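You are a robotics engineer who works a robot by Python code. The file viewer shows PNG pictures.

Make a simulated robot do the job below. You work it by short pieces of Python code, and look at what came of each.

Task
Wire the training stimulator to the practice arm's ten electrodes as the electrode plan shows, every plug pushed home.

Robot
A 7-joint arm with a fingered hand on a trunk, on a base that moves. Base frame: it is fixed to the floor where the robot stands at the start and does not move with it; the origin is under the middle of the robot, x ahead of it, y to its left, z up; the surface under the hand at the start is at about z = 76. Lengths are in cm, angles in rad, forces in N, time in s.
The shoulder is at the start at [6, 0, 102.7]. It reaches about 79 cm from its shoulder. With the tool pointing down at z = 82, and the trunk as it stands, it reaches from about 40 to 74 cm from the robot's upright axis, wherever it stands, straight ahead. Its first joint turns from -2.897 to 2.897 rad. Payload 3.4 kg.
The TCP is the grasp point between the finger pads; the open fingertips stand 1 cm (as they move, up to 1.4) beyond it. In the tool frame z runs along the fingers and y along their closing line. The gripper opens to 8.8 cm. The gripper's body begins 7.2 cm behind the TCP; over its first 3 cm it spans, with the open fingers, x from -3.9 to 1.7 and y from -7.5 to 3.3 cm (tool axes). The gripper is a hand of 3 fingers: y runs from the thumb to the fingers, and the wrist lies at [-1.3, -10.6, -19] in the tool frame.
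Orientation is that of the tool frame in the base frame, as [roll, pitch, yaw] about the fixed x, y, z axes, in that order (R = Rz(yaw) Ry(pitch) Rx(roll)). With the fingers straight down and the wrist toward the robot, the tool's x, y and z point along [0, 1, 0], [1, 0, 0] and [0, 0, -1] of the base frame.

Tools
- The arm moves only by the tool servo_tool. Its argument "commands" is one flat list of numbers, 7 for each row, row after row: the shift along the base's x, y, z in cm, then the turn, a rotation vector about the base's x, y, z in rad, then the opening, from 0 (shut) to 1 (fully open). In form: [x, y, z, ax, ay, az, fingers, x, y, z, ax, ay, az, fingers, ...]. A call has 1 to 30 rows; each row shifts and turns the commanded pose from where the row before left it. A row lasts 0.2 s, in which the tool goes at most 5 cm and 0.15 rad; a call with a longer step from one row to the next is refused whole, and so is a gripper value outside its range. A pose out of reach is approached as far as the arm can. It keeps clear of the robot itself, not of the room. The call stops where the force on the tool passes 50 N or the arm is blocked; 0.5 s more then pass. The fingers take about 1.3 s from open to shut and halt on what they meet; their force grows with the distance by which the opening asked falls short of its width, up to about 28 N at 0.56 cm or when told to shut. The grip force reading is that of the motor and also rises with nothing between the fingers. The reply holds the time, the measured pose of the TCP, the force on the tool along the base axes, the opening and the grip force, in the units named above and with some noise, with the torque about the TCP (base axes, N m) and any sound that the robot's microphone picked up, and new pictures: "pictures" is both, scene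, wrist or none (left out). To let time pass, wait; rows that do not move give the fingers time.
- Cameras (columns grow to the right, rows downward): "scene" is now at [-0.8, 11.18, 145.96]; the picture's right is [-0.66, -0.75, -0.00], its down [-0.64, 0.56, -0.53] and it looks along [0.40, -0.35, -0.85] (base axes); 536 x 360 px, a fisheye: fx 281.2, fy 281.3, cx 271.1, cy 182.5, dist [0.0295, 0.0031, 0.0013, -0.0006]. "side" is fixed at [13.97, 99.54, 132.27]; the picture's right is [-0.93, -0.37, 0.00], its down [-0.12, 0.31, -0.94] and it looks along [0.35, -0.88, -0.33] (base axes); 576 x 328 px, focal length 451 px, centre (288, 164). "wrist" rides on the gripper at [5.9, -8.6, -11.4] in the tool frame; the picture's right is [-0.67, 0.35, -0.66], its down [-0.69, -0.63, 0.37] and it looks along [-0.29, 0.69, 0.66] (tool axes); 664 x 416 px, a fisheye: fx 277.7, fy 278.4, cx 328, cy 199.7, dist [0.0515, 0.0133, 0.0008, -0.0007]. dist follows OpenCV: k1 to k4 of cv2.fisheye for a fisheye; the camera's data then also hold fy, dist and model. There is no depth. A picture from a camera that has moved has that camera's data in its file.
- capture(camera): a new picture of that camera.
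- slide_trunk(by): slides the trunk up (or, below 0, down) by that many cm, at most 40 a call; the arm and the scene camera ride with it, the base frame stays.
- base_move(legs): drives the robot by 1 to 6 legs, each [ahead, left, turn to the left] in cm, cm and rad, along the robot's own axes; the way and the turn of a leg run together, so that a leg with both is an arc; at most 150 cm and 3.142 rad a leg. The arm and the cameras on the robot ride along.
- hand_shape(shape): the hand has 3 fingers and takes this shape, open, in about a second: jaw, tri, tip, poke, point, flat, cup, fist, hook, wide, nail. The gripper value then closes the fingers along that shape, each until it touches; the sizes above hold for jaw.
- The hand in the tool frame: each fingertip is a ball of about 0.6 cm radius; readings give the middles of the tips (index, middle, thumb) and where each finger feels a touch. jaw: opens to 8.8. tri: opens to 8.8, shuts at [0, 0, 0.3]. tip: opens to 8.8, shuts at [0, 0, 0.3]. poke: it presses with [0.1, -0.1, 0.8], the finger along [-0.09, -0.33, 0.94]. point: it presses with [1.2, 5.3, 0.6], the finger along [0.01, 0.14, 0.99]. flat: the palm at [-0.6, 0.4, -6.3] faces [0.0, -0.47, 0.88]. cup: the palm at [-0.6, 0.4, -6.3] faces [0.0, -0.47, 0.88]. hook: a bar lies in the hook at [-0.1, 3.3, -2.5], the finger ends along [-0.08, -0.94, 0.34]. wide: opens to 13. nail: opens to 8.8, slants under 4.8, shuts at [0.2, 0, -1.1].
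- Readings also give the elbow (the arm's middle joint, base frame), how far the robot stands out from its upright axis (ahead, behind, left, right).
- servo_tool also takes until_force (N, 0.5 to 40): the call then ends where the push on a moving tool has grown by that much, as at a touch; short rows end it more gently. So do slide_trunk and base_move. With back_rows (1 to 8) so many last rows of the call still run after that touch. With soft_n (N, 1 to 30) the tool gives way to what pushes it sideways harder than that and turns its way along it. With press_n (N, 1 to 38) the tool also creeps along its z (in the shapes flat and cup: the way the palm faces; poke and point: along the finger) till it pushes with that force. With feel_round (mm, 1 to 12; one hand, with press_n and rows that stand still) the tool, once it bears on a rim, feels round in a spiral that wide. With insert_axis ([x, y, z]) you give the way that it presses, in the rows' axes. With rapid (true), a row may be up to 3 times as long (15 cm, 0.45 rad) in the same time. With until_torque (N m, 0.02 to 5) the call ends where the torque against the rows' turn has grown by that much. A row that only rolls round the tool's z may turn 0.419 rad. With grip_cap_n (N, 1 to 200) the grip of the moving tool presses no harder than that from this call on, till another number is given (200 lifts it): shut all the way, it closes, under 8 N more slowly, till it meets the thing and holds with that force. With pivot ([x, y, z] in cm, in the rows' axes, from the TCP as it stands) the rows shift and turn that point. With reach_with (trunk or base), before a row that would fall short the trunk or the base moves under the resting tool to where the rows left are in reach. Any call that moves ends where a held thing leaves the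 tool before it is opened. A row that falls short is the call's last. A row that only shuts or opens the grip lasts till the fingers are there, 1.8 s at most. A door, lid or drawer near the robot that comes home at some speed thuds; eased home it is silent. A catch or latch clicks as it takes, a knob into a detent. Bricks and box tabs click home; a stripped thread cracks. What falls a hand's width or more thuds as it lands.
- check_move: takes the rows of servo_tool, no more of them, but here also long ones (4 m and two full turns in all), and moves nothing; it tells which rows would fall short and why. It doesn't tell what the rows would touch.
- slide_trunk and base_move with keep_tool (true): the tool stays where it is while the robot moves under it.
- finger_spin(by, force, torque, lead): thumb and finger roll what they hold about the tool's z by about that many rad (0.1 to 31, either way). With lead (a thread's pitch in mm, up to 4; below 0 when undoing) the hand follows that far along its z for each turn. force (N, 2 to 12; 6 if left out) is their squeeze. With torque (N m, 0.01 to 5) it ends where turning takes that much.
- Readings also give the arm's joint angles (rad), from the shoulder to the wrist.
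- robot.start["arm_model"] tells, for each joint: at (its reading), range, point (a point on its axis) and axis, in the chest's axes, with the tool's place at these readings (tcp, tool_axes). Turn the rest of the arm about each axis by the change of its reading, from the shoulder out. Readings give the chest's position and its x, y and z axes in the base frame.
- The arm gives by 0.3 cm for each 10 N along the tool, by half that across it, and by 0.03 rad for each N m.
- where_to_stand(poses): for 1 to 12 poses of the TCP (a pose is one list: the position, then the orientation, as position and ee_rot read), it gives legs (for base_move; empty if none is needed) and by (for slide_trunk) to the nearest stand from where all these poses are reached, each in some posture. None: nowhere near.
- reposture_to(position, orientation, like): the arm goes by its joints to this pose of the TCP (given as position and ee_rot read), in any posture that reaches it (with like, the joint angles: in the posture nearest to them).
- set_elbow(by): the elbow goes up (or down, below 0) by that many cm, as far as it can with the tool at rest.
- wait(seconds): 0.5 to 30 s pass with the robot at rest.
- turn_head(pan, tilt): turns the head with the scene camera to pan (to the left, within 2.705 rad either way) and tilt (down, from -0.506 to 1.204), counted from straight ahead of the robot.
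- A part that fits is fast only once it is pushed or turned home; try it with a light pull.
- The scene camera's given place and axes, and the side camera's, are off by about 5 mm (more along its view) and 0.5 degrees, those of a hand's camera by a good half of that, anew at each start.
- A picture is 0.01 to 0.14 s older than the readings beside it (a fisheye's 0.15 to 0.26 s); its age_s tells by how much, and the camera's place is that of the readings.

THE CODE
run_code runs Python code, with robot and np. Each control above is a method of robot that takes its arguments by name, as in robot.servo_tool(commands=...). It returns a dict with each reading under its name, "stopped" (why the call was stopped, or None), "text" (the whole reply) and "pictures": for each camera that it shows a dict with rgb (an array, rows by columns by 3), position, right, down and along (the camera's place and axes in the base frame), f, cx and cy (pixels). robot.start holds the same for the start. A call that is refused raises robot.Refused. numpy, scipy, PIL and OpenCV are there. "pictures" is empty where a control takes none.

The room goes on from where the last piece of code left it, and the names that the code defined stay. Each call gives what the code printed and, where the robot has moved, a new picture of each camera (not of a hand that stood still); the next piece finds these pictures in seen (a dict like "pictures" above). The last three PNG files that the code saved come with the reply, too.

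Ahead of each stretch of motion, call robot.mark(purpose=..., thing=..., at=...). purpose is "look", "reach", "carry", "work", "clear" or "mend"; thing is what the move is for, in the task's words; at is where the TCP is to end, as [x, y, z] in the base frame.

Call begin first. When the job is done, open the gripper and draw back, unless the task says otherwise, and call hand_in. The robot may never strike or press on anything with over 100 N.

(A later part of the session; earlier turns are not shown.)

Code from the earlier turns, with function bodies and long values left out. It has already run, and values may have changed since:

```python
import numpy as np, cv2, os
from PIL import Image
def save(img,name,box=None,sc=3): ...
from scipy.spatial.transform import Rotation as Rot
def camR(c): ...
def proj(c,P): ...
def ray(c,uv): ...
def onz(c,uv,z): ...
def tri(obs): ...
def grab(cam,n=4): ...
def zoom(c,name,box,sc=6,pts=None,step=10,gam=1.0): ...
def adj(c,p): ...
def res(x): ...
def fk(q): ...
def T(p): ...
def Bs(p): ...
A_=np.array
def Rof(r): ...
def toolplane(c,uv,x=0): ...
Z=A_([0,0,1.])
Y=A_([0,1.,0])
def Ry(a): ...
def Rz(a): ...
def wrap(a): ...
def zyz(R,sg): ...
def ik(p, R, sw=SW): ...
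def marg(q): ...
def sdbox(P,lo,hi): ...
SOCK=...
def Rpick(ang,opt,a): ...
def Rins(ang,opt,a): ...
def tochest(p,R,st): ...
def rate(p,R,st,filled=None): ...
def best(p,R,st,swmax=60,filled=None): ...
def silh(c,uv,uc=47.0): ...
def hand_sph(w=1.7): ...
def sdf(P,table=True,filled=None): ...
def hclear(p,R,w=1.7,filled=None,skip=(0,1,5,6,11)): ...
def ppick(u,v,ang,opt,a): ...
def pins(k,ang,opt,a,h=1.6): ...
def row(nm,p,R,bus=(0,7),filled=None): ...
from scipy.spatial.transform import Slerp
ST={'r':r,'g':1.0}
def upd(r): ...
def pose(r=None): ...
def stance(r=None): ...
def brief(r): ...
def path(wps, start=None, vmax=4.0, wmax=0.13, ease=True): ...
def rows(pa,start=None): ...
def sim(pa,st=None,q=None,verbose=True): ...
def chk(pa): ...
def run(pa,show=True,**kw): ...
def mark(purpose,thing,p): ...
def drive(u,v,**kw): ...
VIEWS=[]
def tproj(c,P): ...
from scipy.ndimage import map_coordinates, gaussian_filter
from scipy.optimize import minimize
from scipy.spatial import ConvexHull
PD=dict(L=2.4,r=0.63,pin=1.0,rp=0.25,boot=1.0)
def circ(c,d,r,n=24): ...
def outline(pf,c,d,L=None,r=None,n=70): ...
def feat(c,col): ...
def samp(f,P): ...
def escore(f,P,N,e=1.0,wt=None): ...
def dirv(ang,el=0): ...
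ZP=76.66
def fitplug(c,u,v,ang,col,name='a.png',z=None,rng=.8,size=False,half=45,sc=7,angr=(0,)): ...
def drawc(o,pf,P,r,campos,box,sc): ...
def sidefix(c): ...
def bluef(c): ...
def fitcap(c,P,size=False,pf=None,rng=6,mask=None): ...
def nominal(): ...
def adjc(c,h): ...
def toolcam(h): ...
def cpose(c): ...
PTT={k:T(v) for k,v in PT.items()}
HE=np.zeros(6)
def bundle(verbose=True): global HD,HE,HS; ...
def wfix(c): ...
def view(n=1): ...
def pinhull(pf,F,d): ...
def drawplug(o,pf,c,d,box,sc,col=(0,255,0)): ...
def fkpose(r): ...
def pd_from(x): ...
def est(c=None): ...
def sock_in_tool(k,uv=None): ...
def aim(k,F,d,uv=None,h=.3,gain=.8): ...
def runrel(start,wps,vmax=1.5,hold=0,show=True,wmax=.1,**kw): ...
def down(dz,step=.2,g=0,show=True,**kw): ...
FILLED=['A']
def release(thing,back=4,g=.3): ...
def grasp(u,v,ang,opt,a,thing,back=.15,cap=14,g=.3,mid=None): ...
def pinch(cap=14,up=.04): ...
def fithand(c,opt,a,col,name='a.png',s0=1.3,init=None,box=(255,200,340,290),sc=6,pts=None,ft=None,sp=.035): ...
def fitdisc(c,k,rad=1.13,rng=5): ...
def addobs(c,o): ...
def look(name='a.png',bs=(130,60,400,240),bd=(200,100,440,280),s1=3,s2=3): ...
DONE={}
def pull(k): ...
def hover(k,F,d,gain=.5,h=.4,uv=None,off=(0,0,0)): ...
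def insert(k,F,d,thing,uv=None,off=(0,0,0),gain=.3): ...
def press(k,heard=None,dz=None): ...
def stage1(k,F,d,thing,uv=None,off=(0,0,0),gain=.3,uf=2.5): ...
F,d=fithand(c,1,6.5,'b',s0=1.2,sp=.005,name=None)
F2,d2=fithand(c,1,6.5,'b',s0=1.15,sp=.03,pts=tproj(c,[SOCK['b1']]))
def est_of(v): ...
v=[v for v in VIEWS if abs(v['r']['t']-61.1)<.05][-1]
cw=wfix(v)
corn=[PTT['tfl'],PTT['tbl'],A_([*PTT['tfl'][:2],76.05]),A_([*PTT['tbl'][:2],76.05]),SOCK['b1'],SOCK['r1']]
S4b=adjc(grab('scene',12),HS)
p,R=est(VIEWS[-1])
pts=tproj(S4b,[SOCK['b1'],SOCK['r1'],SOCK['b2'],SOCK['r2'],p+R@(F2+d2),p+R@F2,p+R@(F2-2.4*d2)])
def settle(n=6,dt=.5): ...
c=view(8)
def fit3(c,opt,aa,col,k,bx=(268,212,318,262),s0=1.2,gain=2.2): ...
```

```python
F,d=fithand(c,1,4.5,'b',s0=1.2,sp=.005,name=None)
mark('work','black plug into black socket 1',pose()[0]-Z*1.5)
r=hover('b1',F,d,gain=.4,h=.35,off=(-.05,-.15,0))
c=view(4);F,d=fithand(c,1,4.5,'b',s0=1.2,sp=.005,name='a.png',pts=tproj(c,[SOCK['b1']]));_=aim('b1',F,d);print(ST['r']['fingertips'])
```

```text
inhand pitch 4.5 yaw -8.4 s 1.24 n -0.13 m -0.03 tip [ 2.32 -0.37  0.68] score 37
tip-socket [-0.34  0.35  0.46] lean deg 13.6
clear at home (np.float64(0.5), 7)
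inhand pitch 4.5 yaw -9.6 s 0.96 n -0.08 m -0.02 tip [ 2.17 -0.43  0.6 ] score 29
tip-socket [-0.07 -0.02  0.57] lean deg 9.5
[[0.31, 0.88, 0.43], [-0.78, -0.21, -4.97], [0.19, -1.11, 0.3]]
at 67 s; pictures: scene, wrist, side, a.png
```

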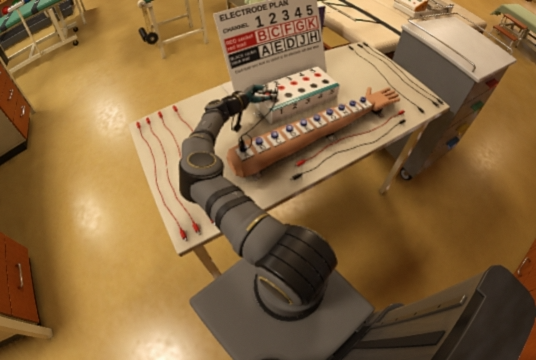

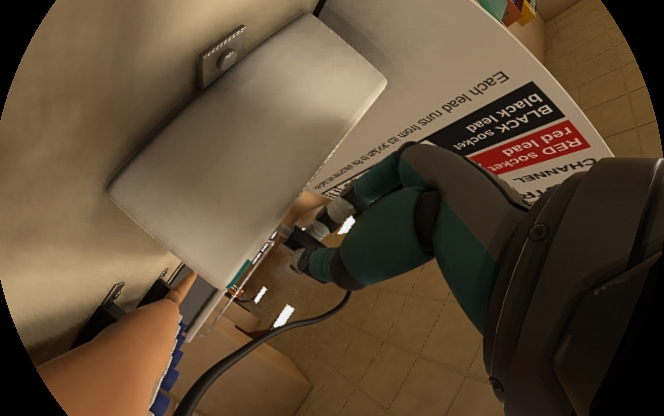

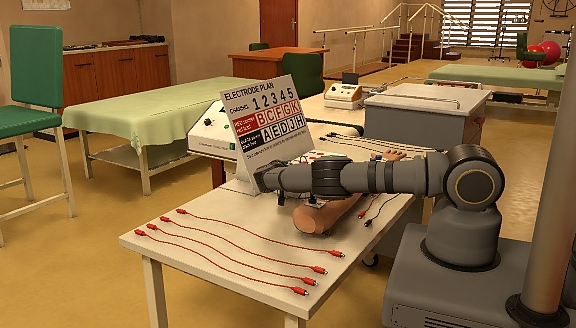

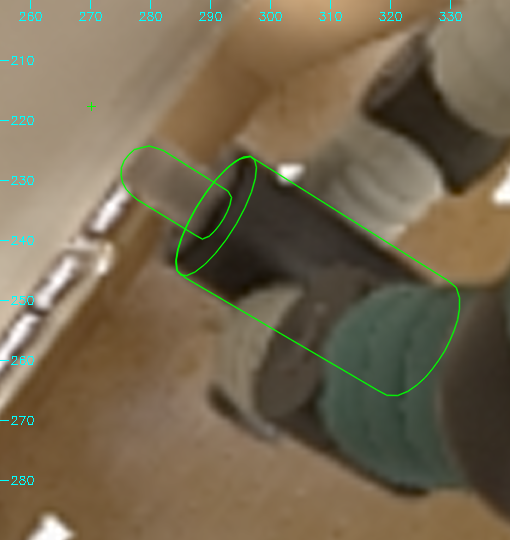

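```python
r=upd(robot.wait(seconds=.6));c=view(4);F,d=fithand(c,1,4.5,'b',s0=1.1,sp=.005,name='b.png',pts=tproj(c,[SOCK['b1']]));st0,p2,R2=aim('b1',F,d);print(r['fingertips'])
if abs(np.degrees(np.arcsin(d[1]))+9)<3:
    dep=stage1('b1',F,d,'black plug into black socket 1',gain=0,off=(-.06,-.2,0),uf=2)
    c=view(2);F2,d2=fithand(c,1,4.5,'b',s0=1.15,sp=.03,pts=tproj(c,[SOCK['b1']]));_=aim('b1',F2,d2)
```

```text
inhand pitch 4.5 yaw -1.5 s 1.19 n -0.07 m -0.03 tip [ 2.42 -0.17  0.61] score 30
tip-socket [ 0.17 -0.17  0.26] lean deg 3.1
[[0.31, 0.88, 0.43], [-0.78, -0.21, -4.97], [0.19, -1.11, 0.3]]
at 67 s; pictures: scene, wrist, side, b.png
```

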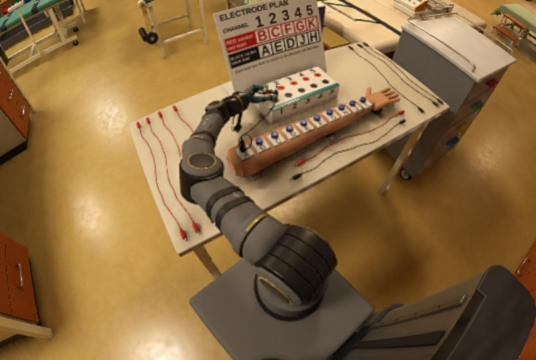

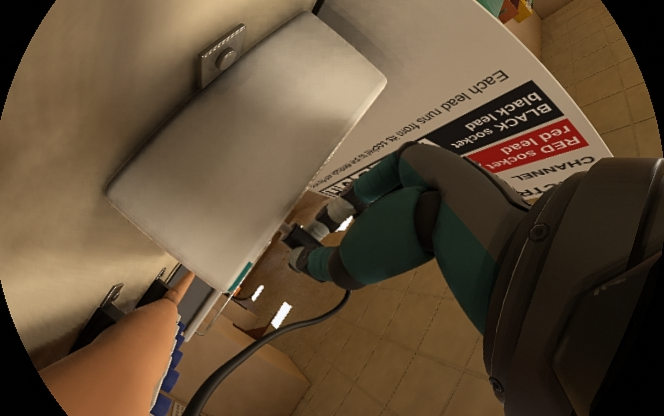

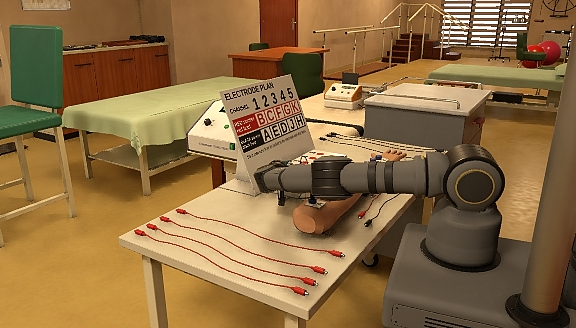

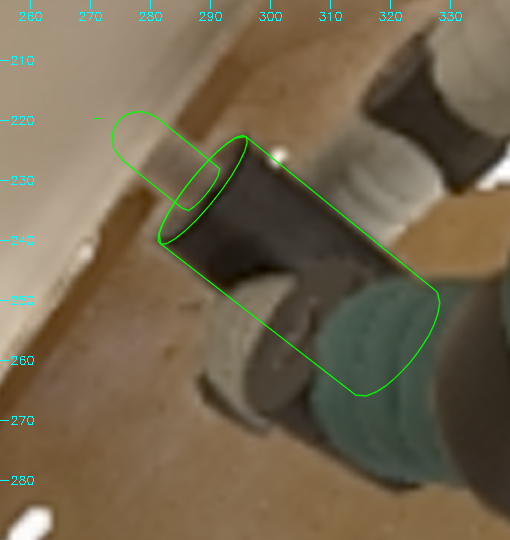

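```python
dep=stage1('b1',F,d,'black plug into black socket 1',gain=0,off=(-.04,-.2,-.1),uf=2.5)
r=upd(robot.wait(seconds=.5));print(r['wrist_force'])
c=view(2);F2,d2=fithand(c,1,4.5,'b',s0=1.15,sp=.03,pts=tproj(c,[SOCK['b1']]));_=aim('b1',F2,d2)
```

```text
tip-socket [ 0.17 -0.17  0.26] lean deg 3.1
stage1 depth 0.05 F [ 0.1 -0.1 -1.2] None stopped xy err [0.   0.11] tip shift [[-0.08, 0.07, -0.03], [0.0, 0.14, 0.01]]
[0.4, 1.6, 0.4]
inhand pitch 5.0 yaw -1.9 s 1.20 n -0.11 m -0.03 tip [ 2.38 -0.16  0.63] score 33
tip-socket [-0.09 -0.19 -0.06] lean deg 2.8
at 69 s; pictures: scene, wrist, side, a.png
```

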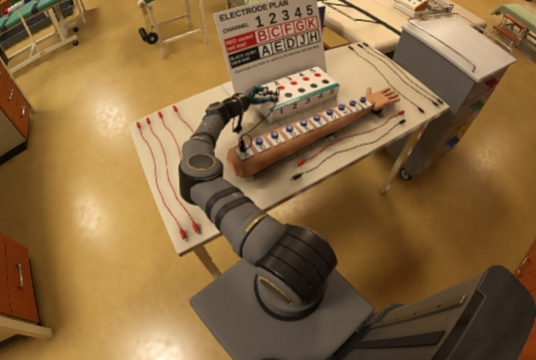

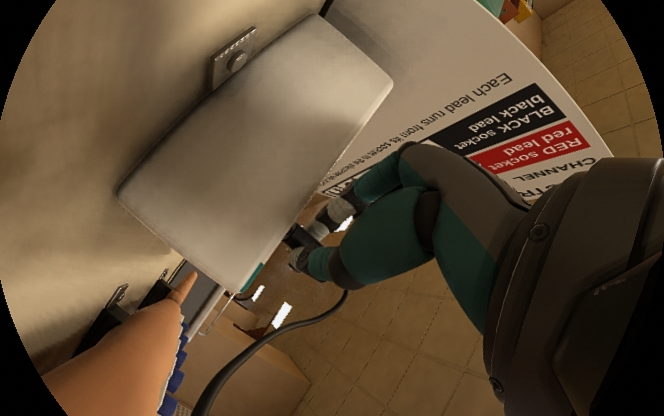

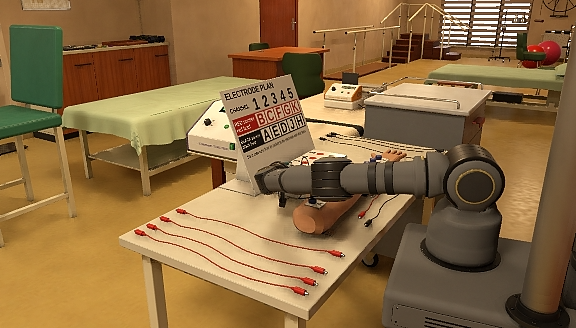

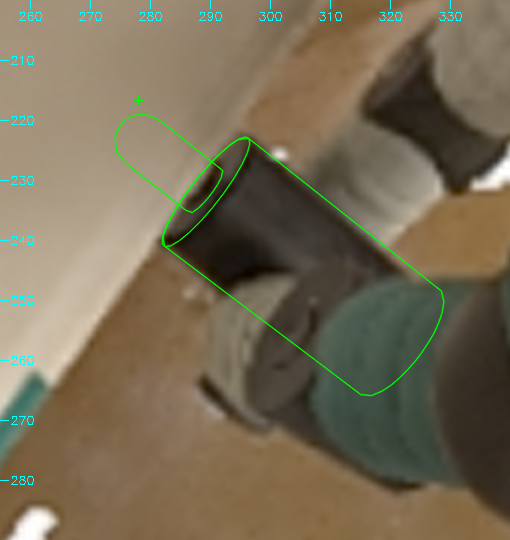

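```python
r=upd(robot.servo_tool(commands=list(Bs([0.02,.05,-.15]))+[0,0,0,0]+list(Bs([0.02,.05,-.15]))+[0,0,0,0]+[0,0,-.15,0,0,0,0]*2,until_force=5));brief(r)
dep=ST['z0']-est()[0][2];ft=A_(r['fingertips']);print(dep)
ST['recentre']=np.zeros(3)
if dep>.3 and abs(ft[0,0]-ft[2,0])<.4: ok=press('b1',r.get('heard'))
c=view(2);zoom(c,'a.png',(250,195,340,295),5,gam=.65,pts=tproj(c,[SOCK['b1']]))
```

```text
t 71.0 stop: stopped in row 4: the force on the tool changed by as much as was asked; the commanded pose now lies on the row's line, as far along as the tool got | p [ 62.63 -13.3   84.64] F [0.6 0.3 0.9] Tq [ 0.05 -0.03 -0.01] w 0.52 gf 11.8 q [-0.17  1.67 -1.21  0.96 -0.39  0.73  0.52]
    {'fingertips': [[0.23, 0.95, 0.4], [-0.78, -0.21, -4.97], [0.21, -0.95, 0.27]], 'touch': [[0.18, 0.6, 0.35], None, [0.23, -0.69, 0.27]], "joints allow a turn about the tool's z of": [0.524, -0.873], 'stopped in row 4': "the force on the tool changed by as much as was asked; the commanded pose now lies on the row's line, as far along as the tool got"}
0.1799421286639813
at 71 s; pictures: scene, wrist, side, a.png
```

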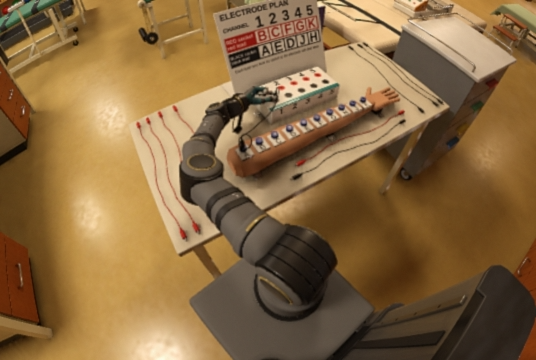

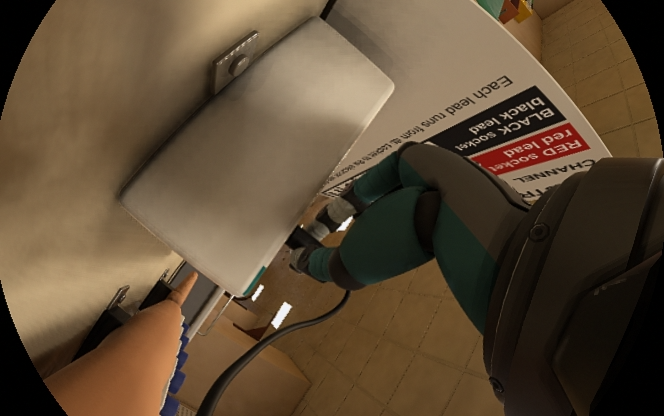

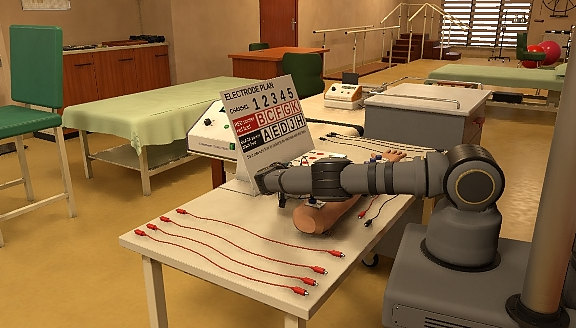

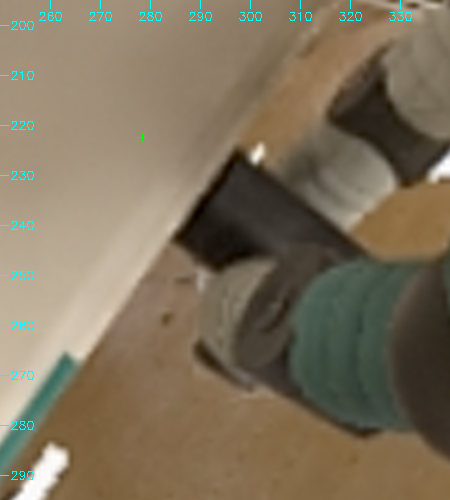

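```python
ST['z0']+=.2
ok=press('b1',None,dz=.95)
c=view(2);zoom(c,'a.png',(250,195,340,295),5,gam=.65,pts=tproj(c,[SOCK['b1']]))
p,R=est(VIEWS[-1]);ft=A_(ST['r']['fingertips']);print('pinch-socket',(p+R@((ft[0]+ft[2])/2)-SOCK['b1']).round(2))
```

```text
stage2 depth 1.14 F [0.4 0.4 8.9] heard snap 
pull depth 0.61 F [-1.5  1.5 -6.2] mean [-0.98, 0.94, -7.74] None 
CHECK
pinch-socket [0.01 0.01 1.57]
at 75 s; pictures: scene, wrist, side, a.png
```

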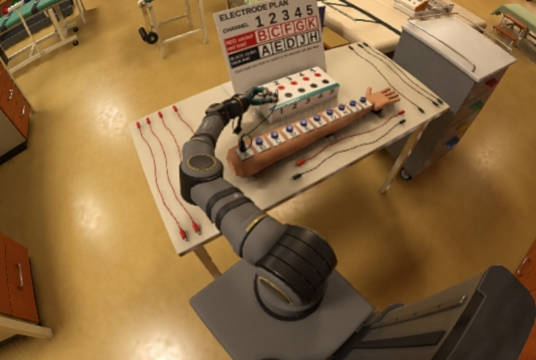

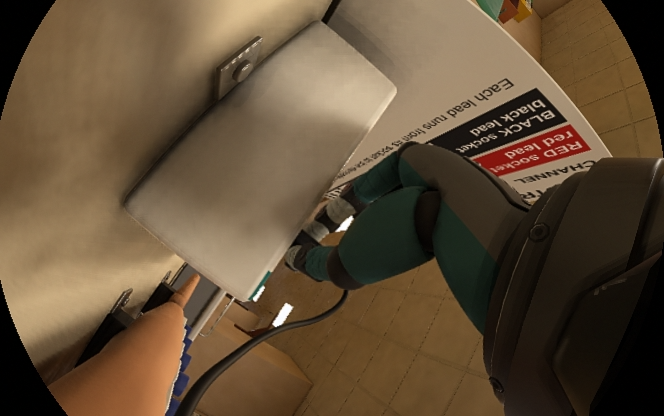

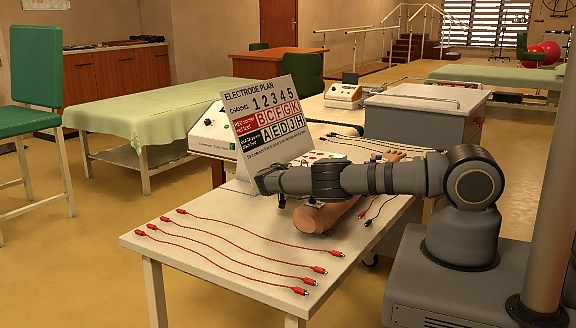

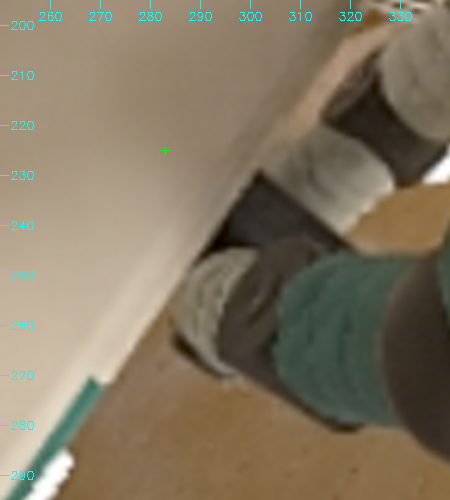

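```python
DONE['b1']=True;FILLED.append('b1')
def release(thing,back=4,g=.3,dz=-.2):
    p,R=pose();mark('clear',thing,p-R[:,2]*back)
    r=upd(robot.servo_tool(commands=[0,0,dz,0,0,0,g]));ST['g']=g;print('released w',r['grip_width'],r.get('heard'),r.get('touch'))
def midR(R1,R2,t=.5):return Slerp([0,1],Rot.from_matrix([R1,R2]))(t).as_matrix()
print({k:PTT[k].round(2) for k in PTT if k[0] in 'LR' or k[:2] in('FR','FB')})
release('black plug in socket 1')
p,R=pose();pP,RP=ppick(*PTT['L1n'][:2],182.7,-1,45);print(hclear(pP,RP))
pa=path([(p-R[:,2]*4+Z*1,R,.3),(A_([62,4,92]),midR(R,RP,.15),.3),(A_([48,20,97]),midR(R,RP,.65),.3),(pP+A_([0,2,11]),RP,.3),(pP+A_([0,1,5]),RP,.3)]);pa+=pa[-1:]*2;q=sim(pa);t=chk(pa)
if t.startswith('every'):
    mark('reach','near plug of the first red lead',pP);r=run(pa);c=view()
    uva=fitplug(c,*PTT['L1n'][:2],182.7,'r',half=50,sc=6,name='b.png');look()
```

```text
{'FBl': array([35.75, -4.66, 76.66]), 'FRl': array([39.27, -8.38, 76.63]), 'L1f': array([84.7 , 16.62, 76.67]), 'L1n': array([36.01, 14.34, 76.68]), 'L2f': array([84.98, 22.63, 76.68]), 'L2n': array([36.28, 22.74, 76.68]), 'L3f': array([84.67, 27.68, 76.67]), 'L3n': array([35.95, 27.77, 76.68]), 'L4f': array([84.74, 31.7 , 76.68]), 'L4n': array([35.95, 31.77, 76.68]), 'R1f': array([ 84.54, -70.64,  76.68]), 'R2f': array([ 84.15, -76.87,  76.68]), 'R2n': array([ 35.41, -77.12,  76.68]), 'R3f': array([ 84.35, -81.02,  76.68]), 'R3n': array([ 35.52, -81.12,  76.68]), 'FRr': array([ 39.37, -56.72,  76.67]), 'FBr': array([ 35.66, -53.11,  76.66])}
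released w 1.0 None None
(np.float64(1.6), 8)
  n=20 margin 0.15 dq 0.24 hand 1.8 (row 0) forearm 4.0 wristR 41 sw -72..-40 qend [-0.78  0.99 -0.86  1.79  0.06  1.39  1.29]
  check: every row is in reach
t 80.3 stop: None | p [36.11 15.11 81.88] F [-0.2  0.1 -0.6] Tq [-0.02  0.03  0.  ] w 2.62 gf 0.1 q [-0.92  1.18 -1.08  1.79  0.28  1.42  1.09]
    {'mean force': [0.14, 0.24, -0.91], 'fingertips': [[-0.1, 2.01, 0.44], [-0.71, -0.24, -3.93], [0.14, -2.04, 0.26]], "joints allow a turn about the tool's z of": [0.873, -4.014]}
plug [36.1  14.72] ang 183.5 [] score 0.59
at 80 s; pictures: scene, wrist, side, b.png, a.png
```

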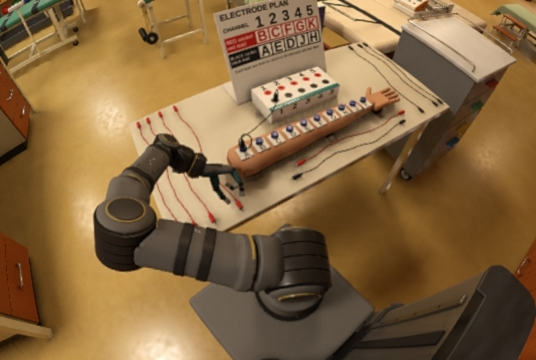

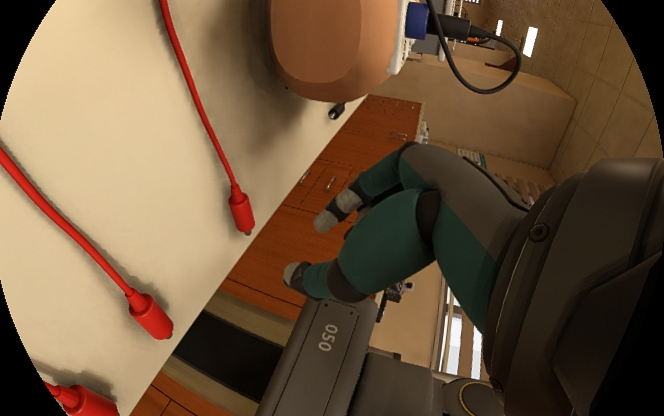

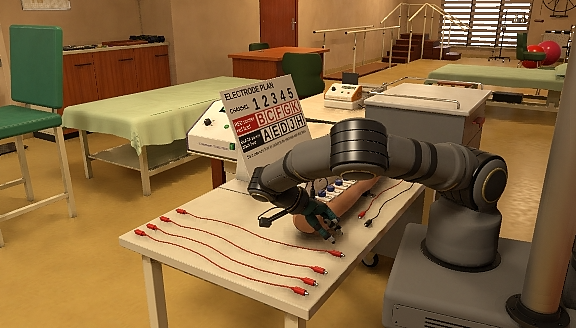

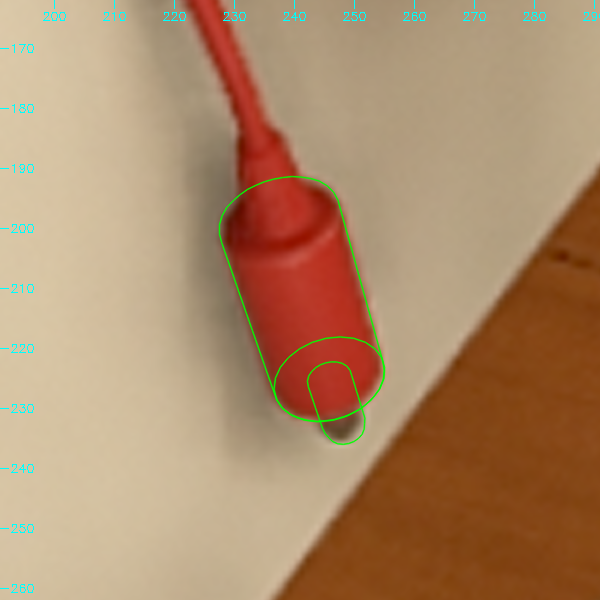

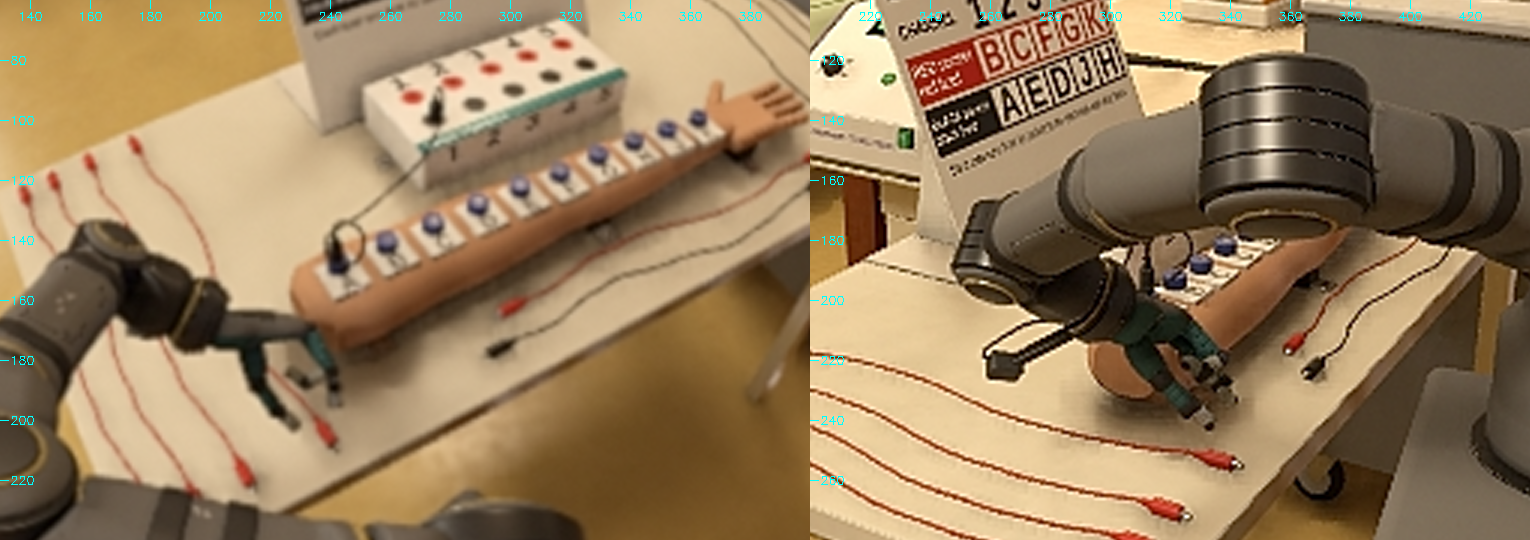

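```python
def pinch(cap=12,up=.03,hold=0):
    r=upd(robot.servo_tool(commands=[0,0,0,0,0,0,0.0],grip_cap_n=cap));ST['g']=0;brief(r);return r
r=grasp(36.05,14.55,183,-1,45,'near plug of the first red lead',back=.1)
c=view();a=zoom(c,None,(265,185,365,300),5,gam=.65)
r=pinch()
c=view();F,d=fithand(c,-1,45,'r',s0=1.3,name=None,box=(265,185,365,300),sc=5);Image.fromarray(np.hstack([a,ST['img']])).save('a.png')
```

```text
t 82.8 stop: stopped in row 5: the force on the tool changed by as much as was asked; the commanded pose now lies on the row's line, as far along as the tool got | p [36.49 14.58 76.9 ] F [-0.5 -0.4 -0.2] Tq [ 0.01 -0.03  0.  ] w 2.73 gf 0.0 q [-0.84  1.28 -0.99  1.73  0.34  1.35  1.13]
    {'fingertips': [[-0.01, 1.85, 0.32], [-0.71, -0.24, -3.93], [0.02, -2.01, 0.28]], "joints allow a turn about the tool's z of": [1.047, -4.014], 'stopped in row 5': "the force on the tool changed by as much as was asked; the commanded pose now lies on the row's line, as far along as the tool got"}
t 84.3 stop: None | p [36.53 14.59 76.91] F [-0.   0.8  1.4] Tq [ 0.01 -0.01  0.02] w 1.0 gf 5.2 q [-0.84  1.28 -0.99  1.73  0.34  1.36  1.13]
    {'mean force': [-0.13, -0.18, 0.56], 'fingertips': [[0.14, 0.9, 0.24], [-0.75, -0.34, -4.21], [0.05, -1.18, 0.16]], 'touch': [[0.19, 0.69, 0.36], None, [-0.06, -0.64, 0.24]], "joints allow a turn about the tool's z of": [1.047, -4.014]}
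inhand pitch 134.3 yaw 16.1 s 1.45 n -0.06 m 0.01 tip [-1.59  0.58  1.84] score 19
at 84 s; pictures: scene, wrist, side, a.png
```

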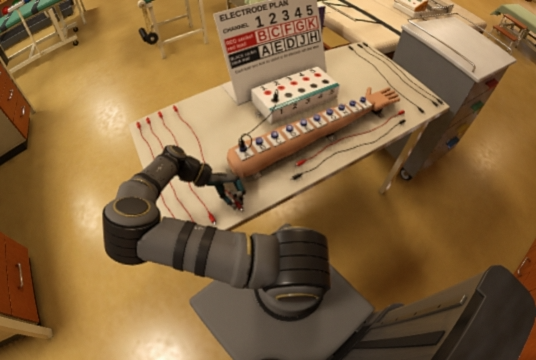

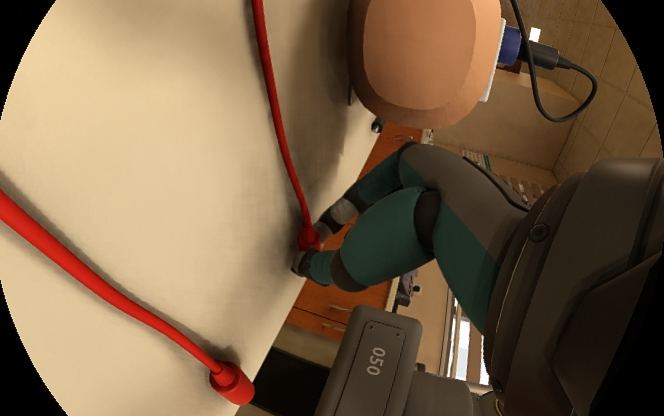

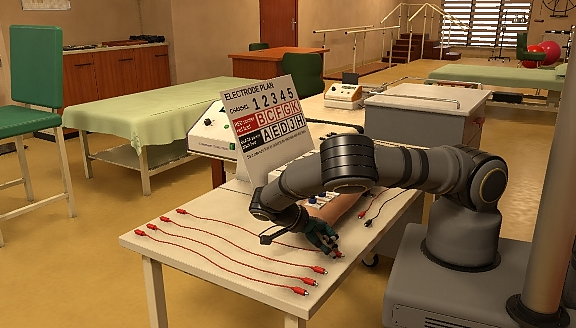

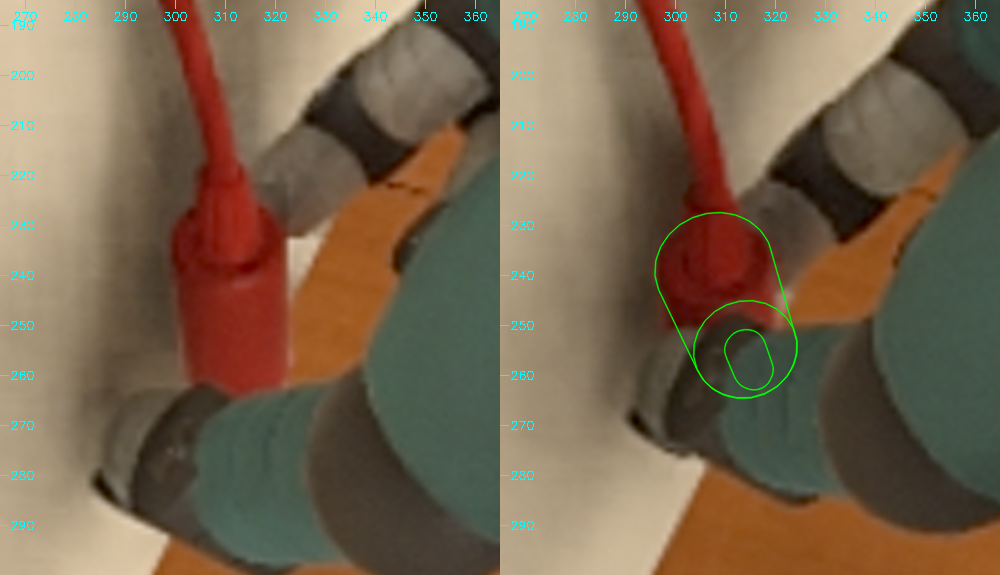

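```python
PD.update(b0=.38,b1=.24,boot=1.0)
def hullpts(uv,n):
    h=uv[ConvexHull(uv).vertices];h=np.vstack([h,h[:1]])
    sl=np.r_[0,np.cumsum(np.linalg.norm(np.diff(h,axis=0),axis=1))];t=np.linspace(0,sl[-1],n,endpoint=False)
    P=np.stack([np.interp(t,sl,h[:,k]) for k in range(2)],1);tg=np.roll(P,-1,0)-np.roll(P,1,0);tg/=np.linalg.norm(tg,axis=1)[:,None]
    return P,np.stack([tg[:,1],-tg[:,0]],1)
def inhull(Q,P,N): return np.clip(-np.max(((Q[:,None]-P[None])*N[None]).sum(-1),1)+.5,0,1)
def drawplug(o,pf,c,d,box,sc,col=(0,255,0)):
    def dr(P,closed=True): cv2.polylines(o,[np.round((P-A_(box[:2]))*sc*16).astype(np.int32)],closed,col,1,cv2.LINE_AA,4)
    F=c+d*PD['L']/2;B=c-d*PD['L']/2;dr(outline(pf,c,d)[0]);dr(pinhull(pf,F,d)[0])
    front=np.linalg.norm(pf(circ(F,d,.6)).std(0))>np.linalg.norm(pf(circ(B,d,.6)).std(0))
    dr(pf(circ(F if front else B,d,PD['r'])));dr(hullpts(pf(np.vstack([circ(B,d,PD['b0']),circ(B-d*PD['boot'],d,PD['b1'])])),40)[0])
    if not front: dr(pf(circ(B-d*PD['boot'],d,PD['b1'])))
vpre=wfix(VIEWS[-2]);vfar=wfix(VIEWS[-3]);outs=[]
for cc,bx in((vfar,(215,175,270,240)),(vpre,(283,205,338,270))):
    u,v,an=fitplug(cc,36.1,14.6,183,'r',name=None,rng=.4)
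    im=dict(cc);g=np.asarray(cc['rgb'],float);im['rgb']=np.clip((g[...,:1]-50)*2.0,0,255).repeat(3,2)
    o=zoom(im,None,bx,8);outs.append(o.copy());drawplug(o,lambda P:tproj(cc,P),A_([u,v,ZP]),dirv(an),bx,8);outs.append(o)
Image.fromarray(np.vstack([np.hstack(outs[:2]),np.hstack(outs[2:])])).save('a.png')
```

```text
plug [36.1  14.72] ang 183.5 [] score 0.59
plug [35.86 14.34] ang 187.0 [] score 0.46
at 84 s; pictures: a.png
```

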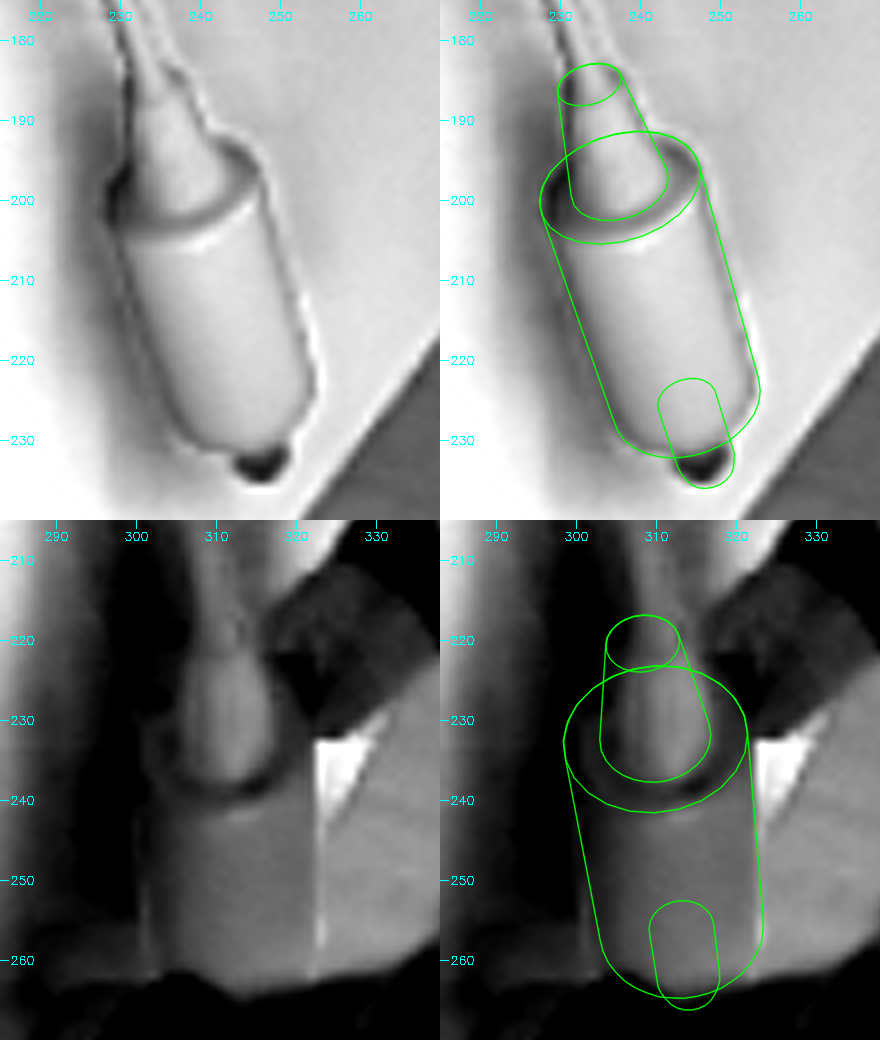

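```python
def fitrear(c,a,col,s0=1.3,name='a.png',box=(280,200,340,275),sc=8,sp=.03,pts=None,sy=.12,ss=.12):
    tc=toolcam(HE);pf=lambda P:proj(tc,P);im=np.asarray(c['rgb'],float)
    ft=A_(ST['r']['fingertips']);g0=(ft[0]+ft[2])/2;g0[1]+=0.0
    th=pf(A_([ft[2],ft[2]+[0,-.45,-1.3],[.3,-1.9,-3.9]]));thr=A_([13.5,19,24]);pit0=np.radians(180-a)
    lab=cv2.cvtColor((im/255).astype(np.float32),cv2.COLOR_RGB2LAB);lg=np.log(im[...,0]+10) if col=='r' else np.log(im.mean(-1)+5)
    def geo(x):
        d=pd_from(x[:2]);n=np.cross(Y,d);n/=np.linalg.norm(n);m=np.cross(d,n);g=g0+n*x[3]+m*x[4];return g+d*x[2],d
    def vis(P):
        dd=np.min([np.linalg.norm(P-(th[i]*(1-t)+th[i+1]*t),axis=1)-(thr[i]*(1-t)+thr[i+1]*t) for i in(0,1) for t in(0,.33,.66,1)],0);return np.clip(dd/2,0,1)
    def cost(x,L,f,g,e):
        F,d=geo(x);B=F-d*PD['L'];P,N=outline(pf,F-d*PD['L']/2,d,n=90)
        Pb,Nb=hullpts(pf(np.vstack([circ(B,d,PD['b0']),circ(B-d*PD['boot'],d,PD['b1'])])),50);Pr,Nr=hullpts(pf(circ(B,d,PD['r'])),50)
        E=pf(B-d*PD['boot'])[0];ax=E-pf(B)[0];ax/=np.linalg.norm(ax)
        cd=lambda P,N:np.sqrt(sum((samp(L[k],P-e*N)-samp(L[k],P+e*N))**2 for k in range(3)))
        sil=lambda P,N:np.tanh(cd(P,N)/18)*.4+.8*(samp(f,P-e*N)-samp(f,P+e*N))
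        gr=lambda P,N:np.tanh((samp(g,P-e*N)-samp(g,P+e*N))/.15)
        ib=inhull(Pb,P,N);endw=np.clip(1-(Nb@ax-.75)*6,0,1)
        sc_=(vis(P)*(1-inhull(P,Pb,Nb))*sil(P,N)).sum()+((1-ib)*endw*sil(Pb,Nb)).sum()+.5*(vis(Pb)*ib*endw*gr(Pb,Nb)).sum()-.5*(vis(Pr)*np.clip(-(Nr@ax)*3-.6,0,1)*gr(Pr,Nr)).sum()
        pr=((x[0]-pit0)/sp)**2+(x[1]/sy)**2+((x[2]-s0)/ss)**2+(x[3]/.12)**2+(x[4]/.07)**2
        return -sc_+.6*pr
    f0=feat(c,col) if col=='r' else np.clip((105-im.max(-1))/45,0,1)
    lv=[([gaussian_filter(lab[...,k],sg) for k in range(3)],gaussian_filter(f0,sg),gaussian_filter(lg,sg),e) for sg,e in((1.1,1.7),(.5,1))];outs=[]
    for x in [A_([pit0,dy,s0+ds,0,0]) for dy in(-.12,0,.12) for ds in(-.12,.12)]:
        for L,f,g,e in lv:
            o=minimize(cost,x,args=(L,f,g,e),method='Nelder-Mead',options=dict(initial_simplex=np.vstack([x,x+np.diag([.04,.08,.1,.1,.08])*e/2]),xatol=3e-3,fatol=1e-2));x=o.x
        outs.append((o.fun,x))
    outs.sort(key=lambda t:t[0]);x=outs[0][1];F,d=geo(x)
    o0=zoom(c,None,box,sc,gam=.65,pts=pts);o=o0.copy();drawplug(o,pf,F-d*PD['L']/2,d,box,sc);ST['img']=o
    if name:Image.fromarray(np.hstack([o0,o])).save(name)
    print('rear pitch %.1f yaw %.1f s %.2f n %.2f m %.2f'%(180-np.degrees(x[0]),np.degrees(x[1]),*x[2:]),'tip',(F+d*PD['pin']).round(2),'score/yaw',[(round(-float(t[0])),round(float(np.degrees(t[1][1])))) for t in outs])
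    return F,d
F,d=fitrear(c,45,'r',s0=1.4,name='b.png')
p,R=pose();pI,RI=pins('B',10,-1,45,1.4);print(hclear(pI,RI))
pa=path([(p+A_([-.5,.5,4]),R,0),(A_([37,10,96]),midR(R,RI,.35),0),(A_([40,5,101]),midR(R,RI,.75),0),(pI+Z*9,RI,0),(pI+Z*4,RI,0)]);pa+=pa[-1:]*3;q=sim(pa);t=chk(pa)
if t.startswith('every'):
    mark('carry','red plug to electrode B',pI);r=run(pa);c=view(2)
    F,d=fitrear(c,45,'r',s0=1.4,name='c.png');look()
```

```text
rear pitch 45.3 yaw 0.8 s 1.52 n -0.00 m -0.03 tip [-1.68 -0.14  1.99] score/yaw [(31, 1), (31, 1), (31, 1), (31, 1), (31, 1), (31, 1)]
(np.float64(1.6), 0)
  n=18 margin -0.00 dq 0.35 hand 2.5 (row 0) forearm 12.8 wristR 22 sw -54..-12 qend [-0.96  0.25 -1.45  2.57  0.33 -0.38  1.11]
  check: every row is in reach
t 88.2 stop: None | p [46.91  1.2  91.24] F [0.2 0.8 0. ] Tq [-0.01 -0.02  0.02] w 0.75 gf 5.7 q [-1.35 -0.12 -1.82  2.56  0.73 -0.55  0.48]
    {'mean force': [0.02, 0.3, -0.46], 'fingertips': [[0.12, 0.97, 0.33], [-0.73, -0.2, -4.8], [0.14, -1.12, 0.19]], 'touch': [[0.08, 0.64, 0.33], None, [0.08, -0.64, 0.3]], "joints allow a turn about the tool's z of": [0.175, 0.0]}
rear pitch 44.0 yaw -6.1 s 1.50 n 0.21 m -0.04 tip [-1.51 -0.38  2.13] score/yaw [(25, -6), (24, -4), (24, -5), (24, -4), (18, 7), (18, 7)]
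at 89 s; pictures: scene, wrist, side, b.png, c.png, a.png
```

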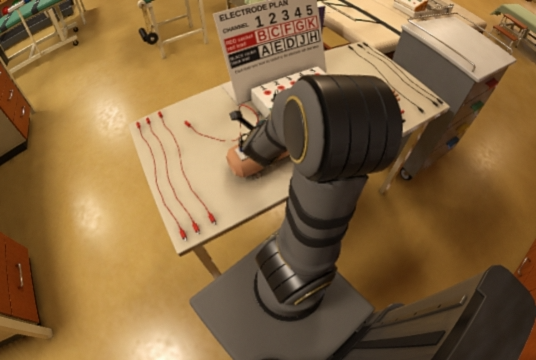

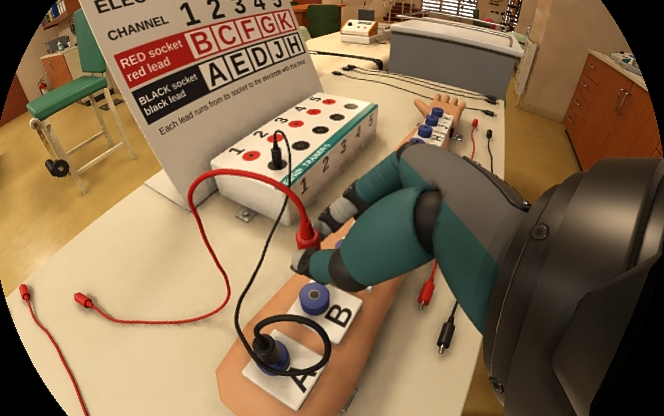

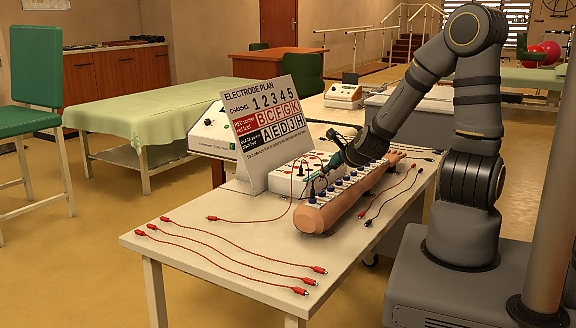

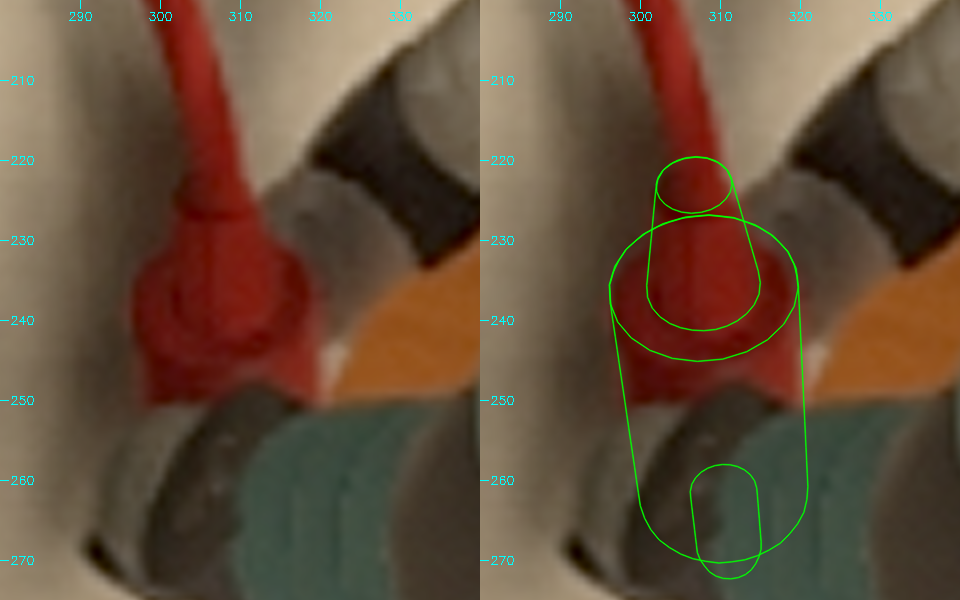

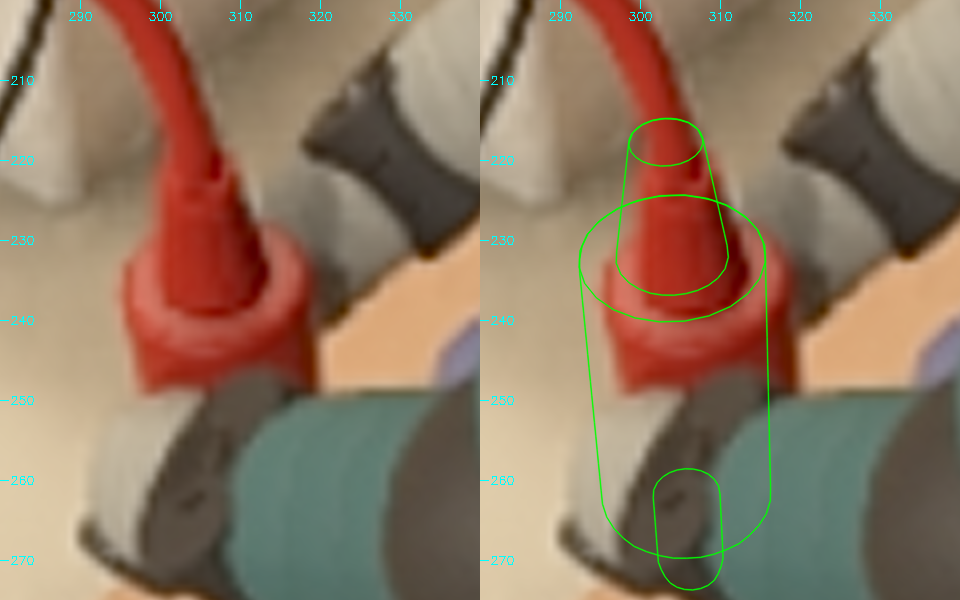

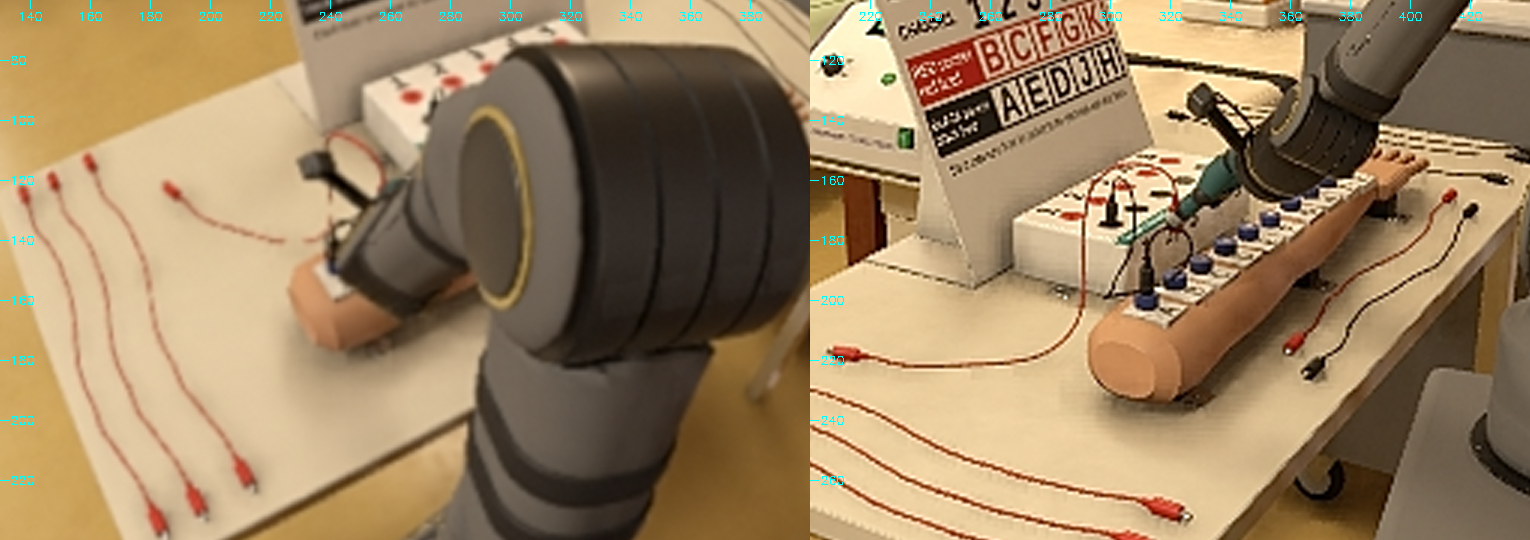

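```python
def nomplug(opt,a,s=1.4,yaw=0,n=0,m=0):
    ft=A_(ST['r']['fingertips']);g0=(ft[0]+ft[2])/2;d=pd_from([np.radians(a if opt==1 else 180-a),np.radians(yaw)]);nn=np.cross(Y,d);nn/=np.linalg.norm(nn)
    return g0+nn*n+np.cross(d,nn)*m+d*s,d
ob={}
for k in('r1','r2','b2','b3','b4','b5','r4','r5'):
    o=fitdisc(c,k,1.25);ob[k]=o[0];print(k,o[1],o[2],end='; ')
print();print('B',fitcap(c,SOCK['B'])[1:])
zoom(c,'b.png',(290,275,345,325),8,pts=tproj(c,[SOCK['B']]))
F,d=nomplug(-1,45,1.5);RI=Rins(-8,-1,45);pI=SOCK['B']+Z*.55-RI@(F+d)
mark('work','red plug into electrode B',pI-Z*1.5)
r=runrel(est(VIEWS[-1]),[(pI,RI,0)],vmax=1.5,hold=3,grip_cap_n=13)
c=view(2)
def sidezoom(k,F,d,name=None,half=14,sc=18):
    D=adjc(grab('side',4),HD);p,R=est(VIEWS[-1]);uv=tproj(D,SOCK[k])[0];bx=(int(uv[0]-half),int(uv[1]-half*1.4),int(uv[0]+half),int(uv[1]+half*.6))
    o=zoom(D,None,bx,sc,pts=tproj(D,[SOCK[k],p+R@(F+d),p+R@F,p+R@(F-2.4*d)]),step=5,gam=.75)
    if name:Image.fromarray(o).save(name)
    return o
F,d=nomplug(-1,45,1.5);_=aim('B',F,d)
a=sidezoom('B',F,d);bx=(275,205,345,300);b=zoom(c,None,bx,5.3,gam=.7,pts=tproj(c,[SOCK['B']]));b2=b.copy();drawplug(b2,lambda P:proj(toolcam(HE),P),F-d*1.2,d,bx,5.3)
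h=min(a.shape[0],b.shape[0]);Image.fromarray(np.hstack([a[:h],b[:h],b2[:h]])).save('a.png')
```

```text
r1 [-0.6  0.8] 0.66; r2 [-0.5  0.9] 0.59; b2 [-0.7  0.9] 0.82; b3 [-0.7  0.9] 0.82; b4 [-0.8  1.2] 0.83; b5 [-0.6  1.2] 0.66; r4 [-0.6  1.1] 0.71; r5 [-0.6  1.1] 0.65; 
B (array([1.08, 2.64]), np.float64(0.32))
t 90.0 stop: None | p [46.59  1.48 88.73] F [ 0.3 -0.1 -0.4] Tq [-0.01 -0.    0.  ] w 0.71 gf 5.7 q [-1.76 -0.44 -2.    2.48  1.13 -1.05  0.32]
    {'mean force': [-0.21, -0.16, 0.09], 'fingertips': [[0.12, 0.97, 0.33], [-0.73, -0.2, -4.8], [0.09, -1.09, 0.36]], 'touch': [[0.12, 0.58, 0.3], None, [-0.03, -0.58, 0.28]], "joints allow a turn about the tool's z of": [3.84, -0.175]}
tip-socket [-0.14  0.13  0.5 ] lean deg 0.2
at 90 s; pictures: scene, wrist, side, b.png, a.png
```

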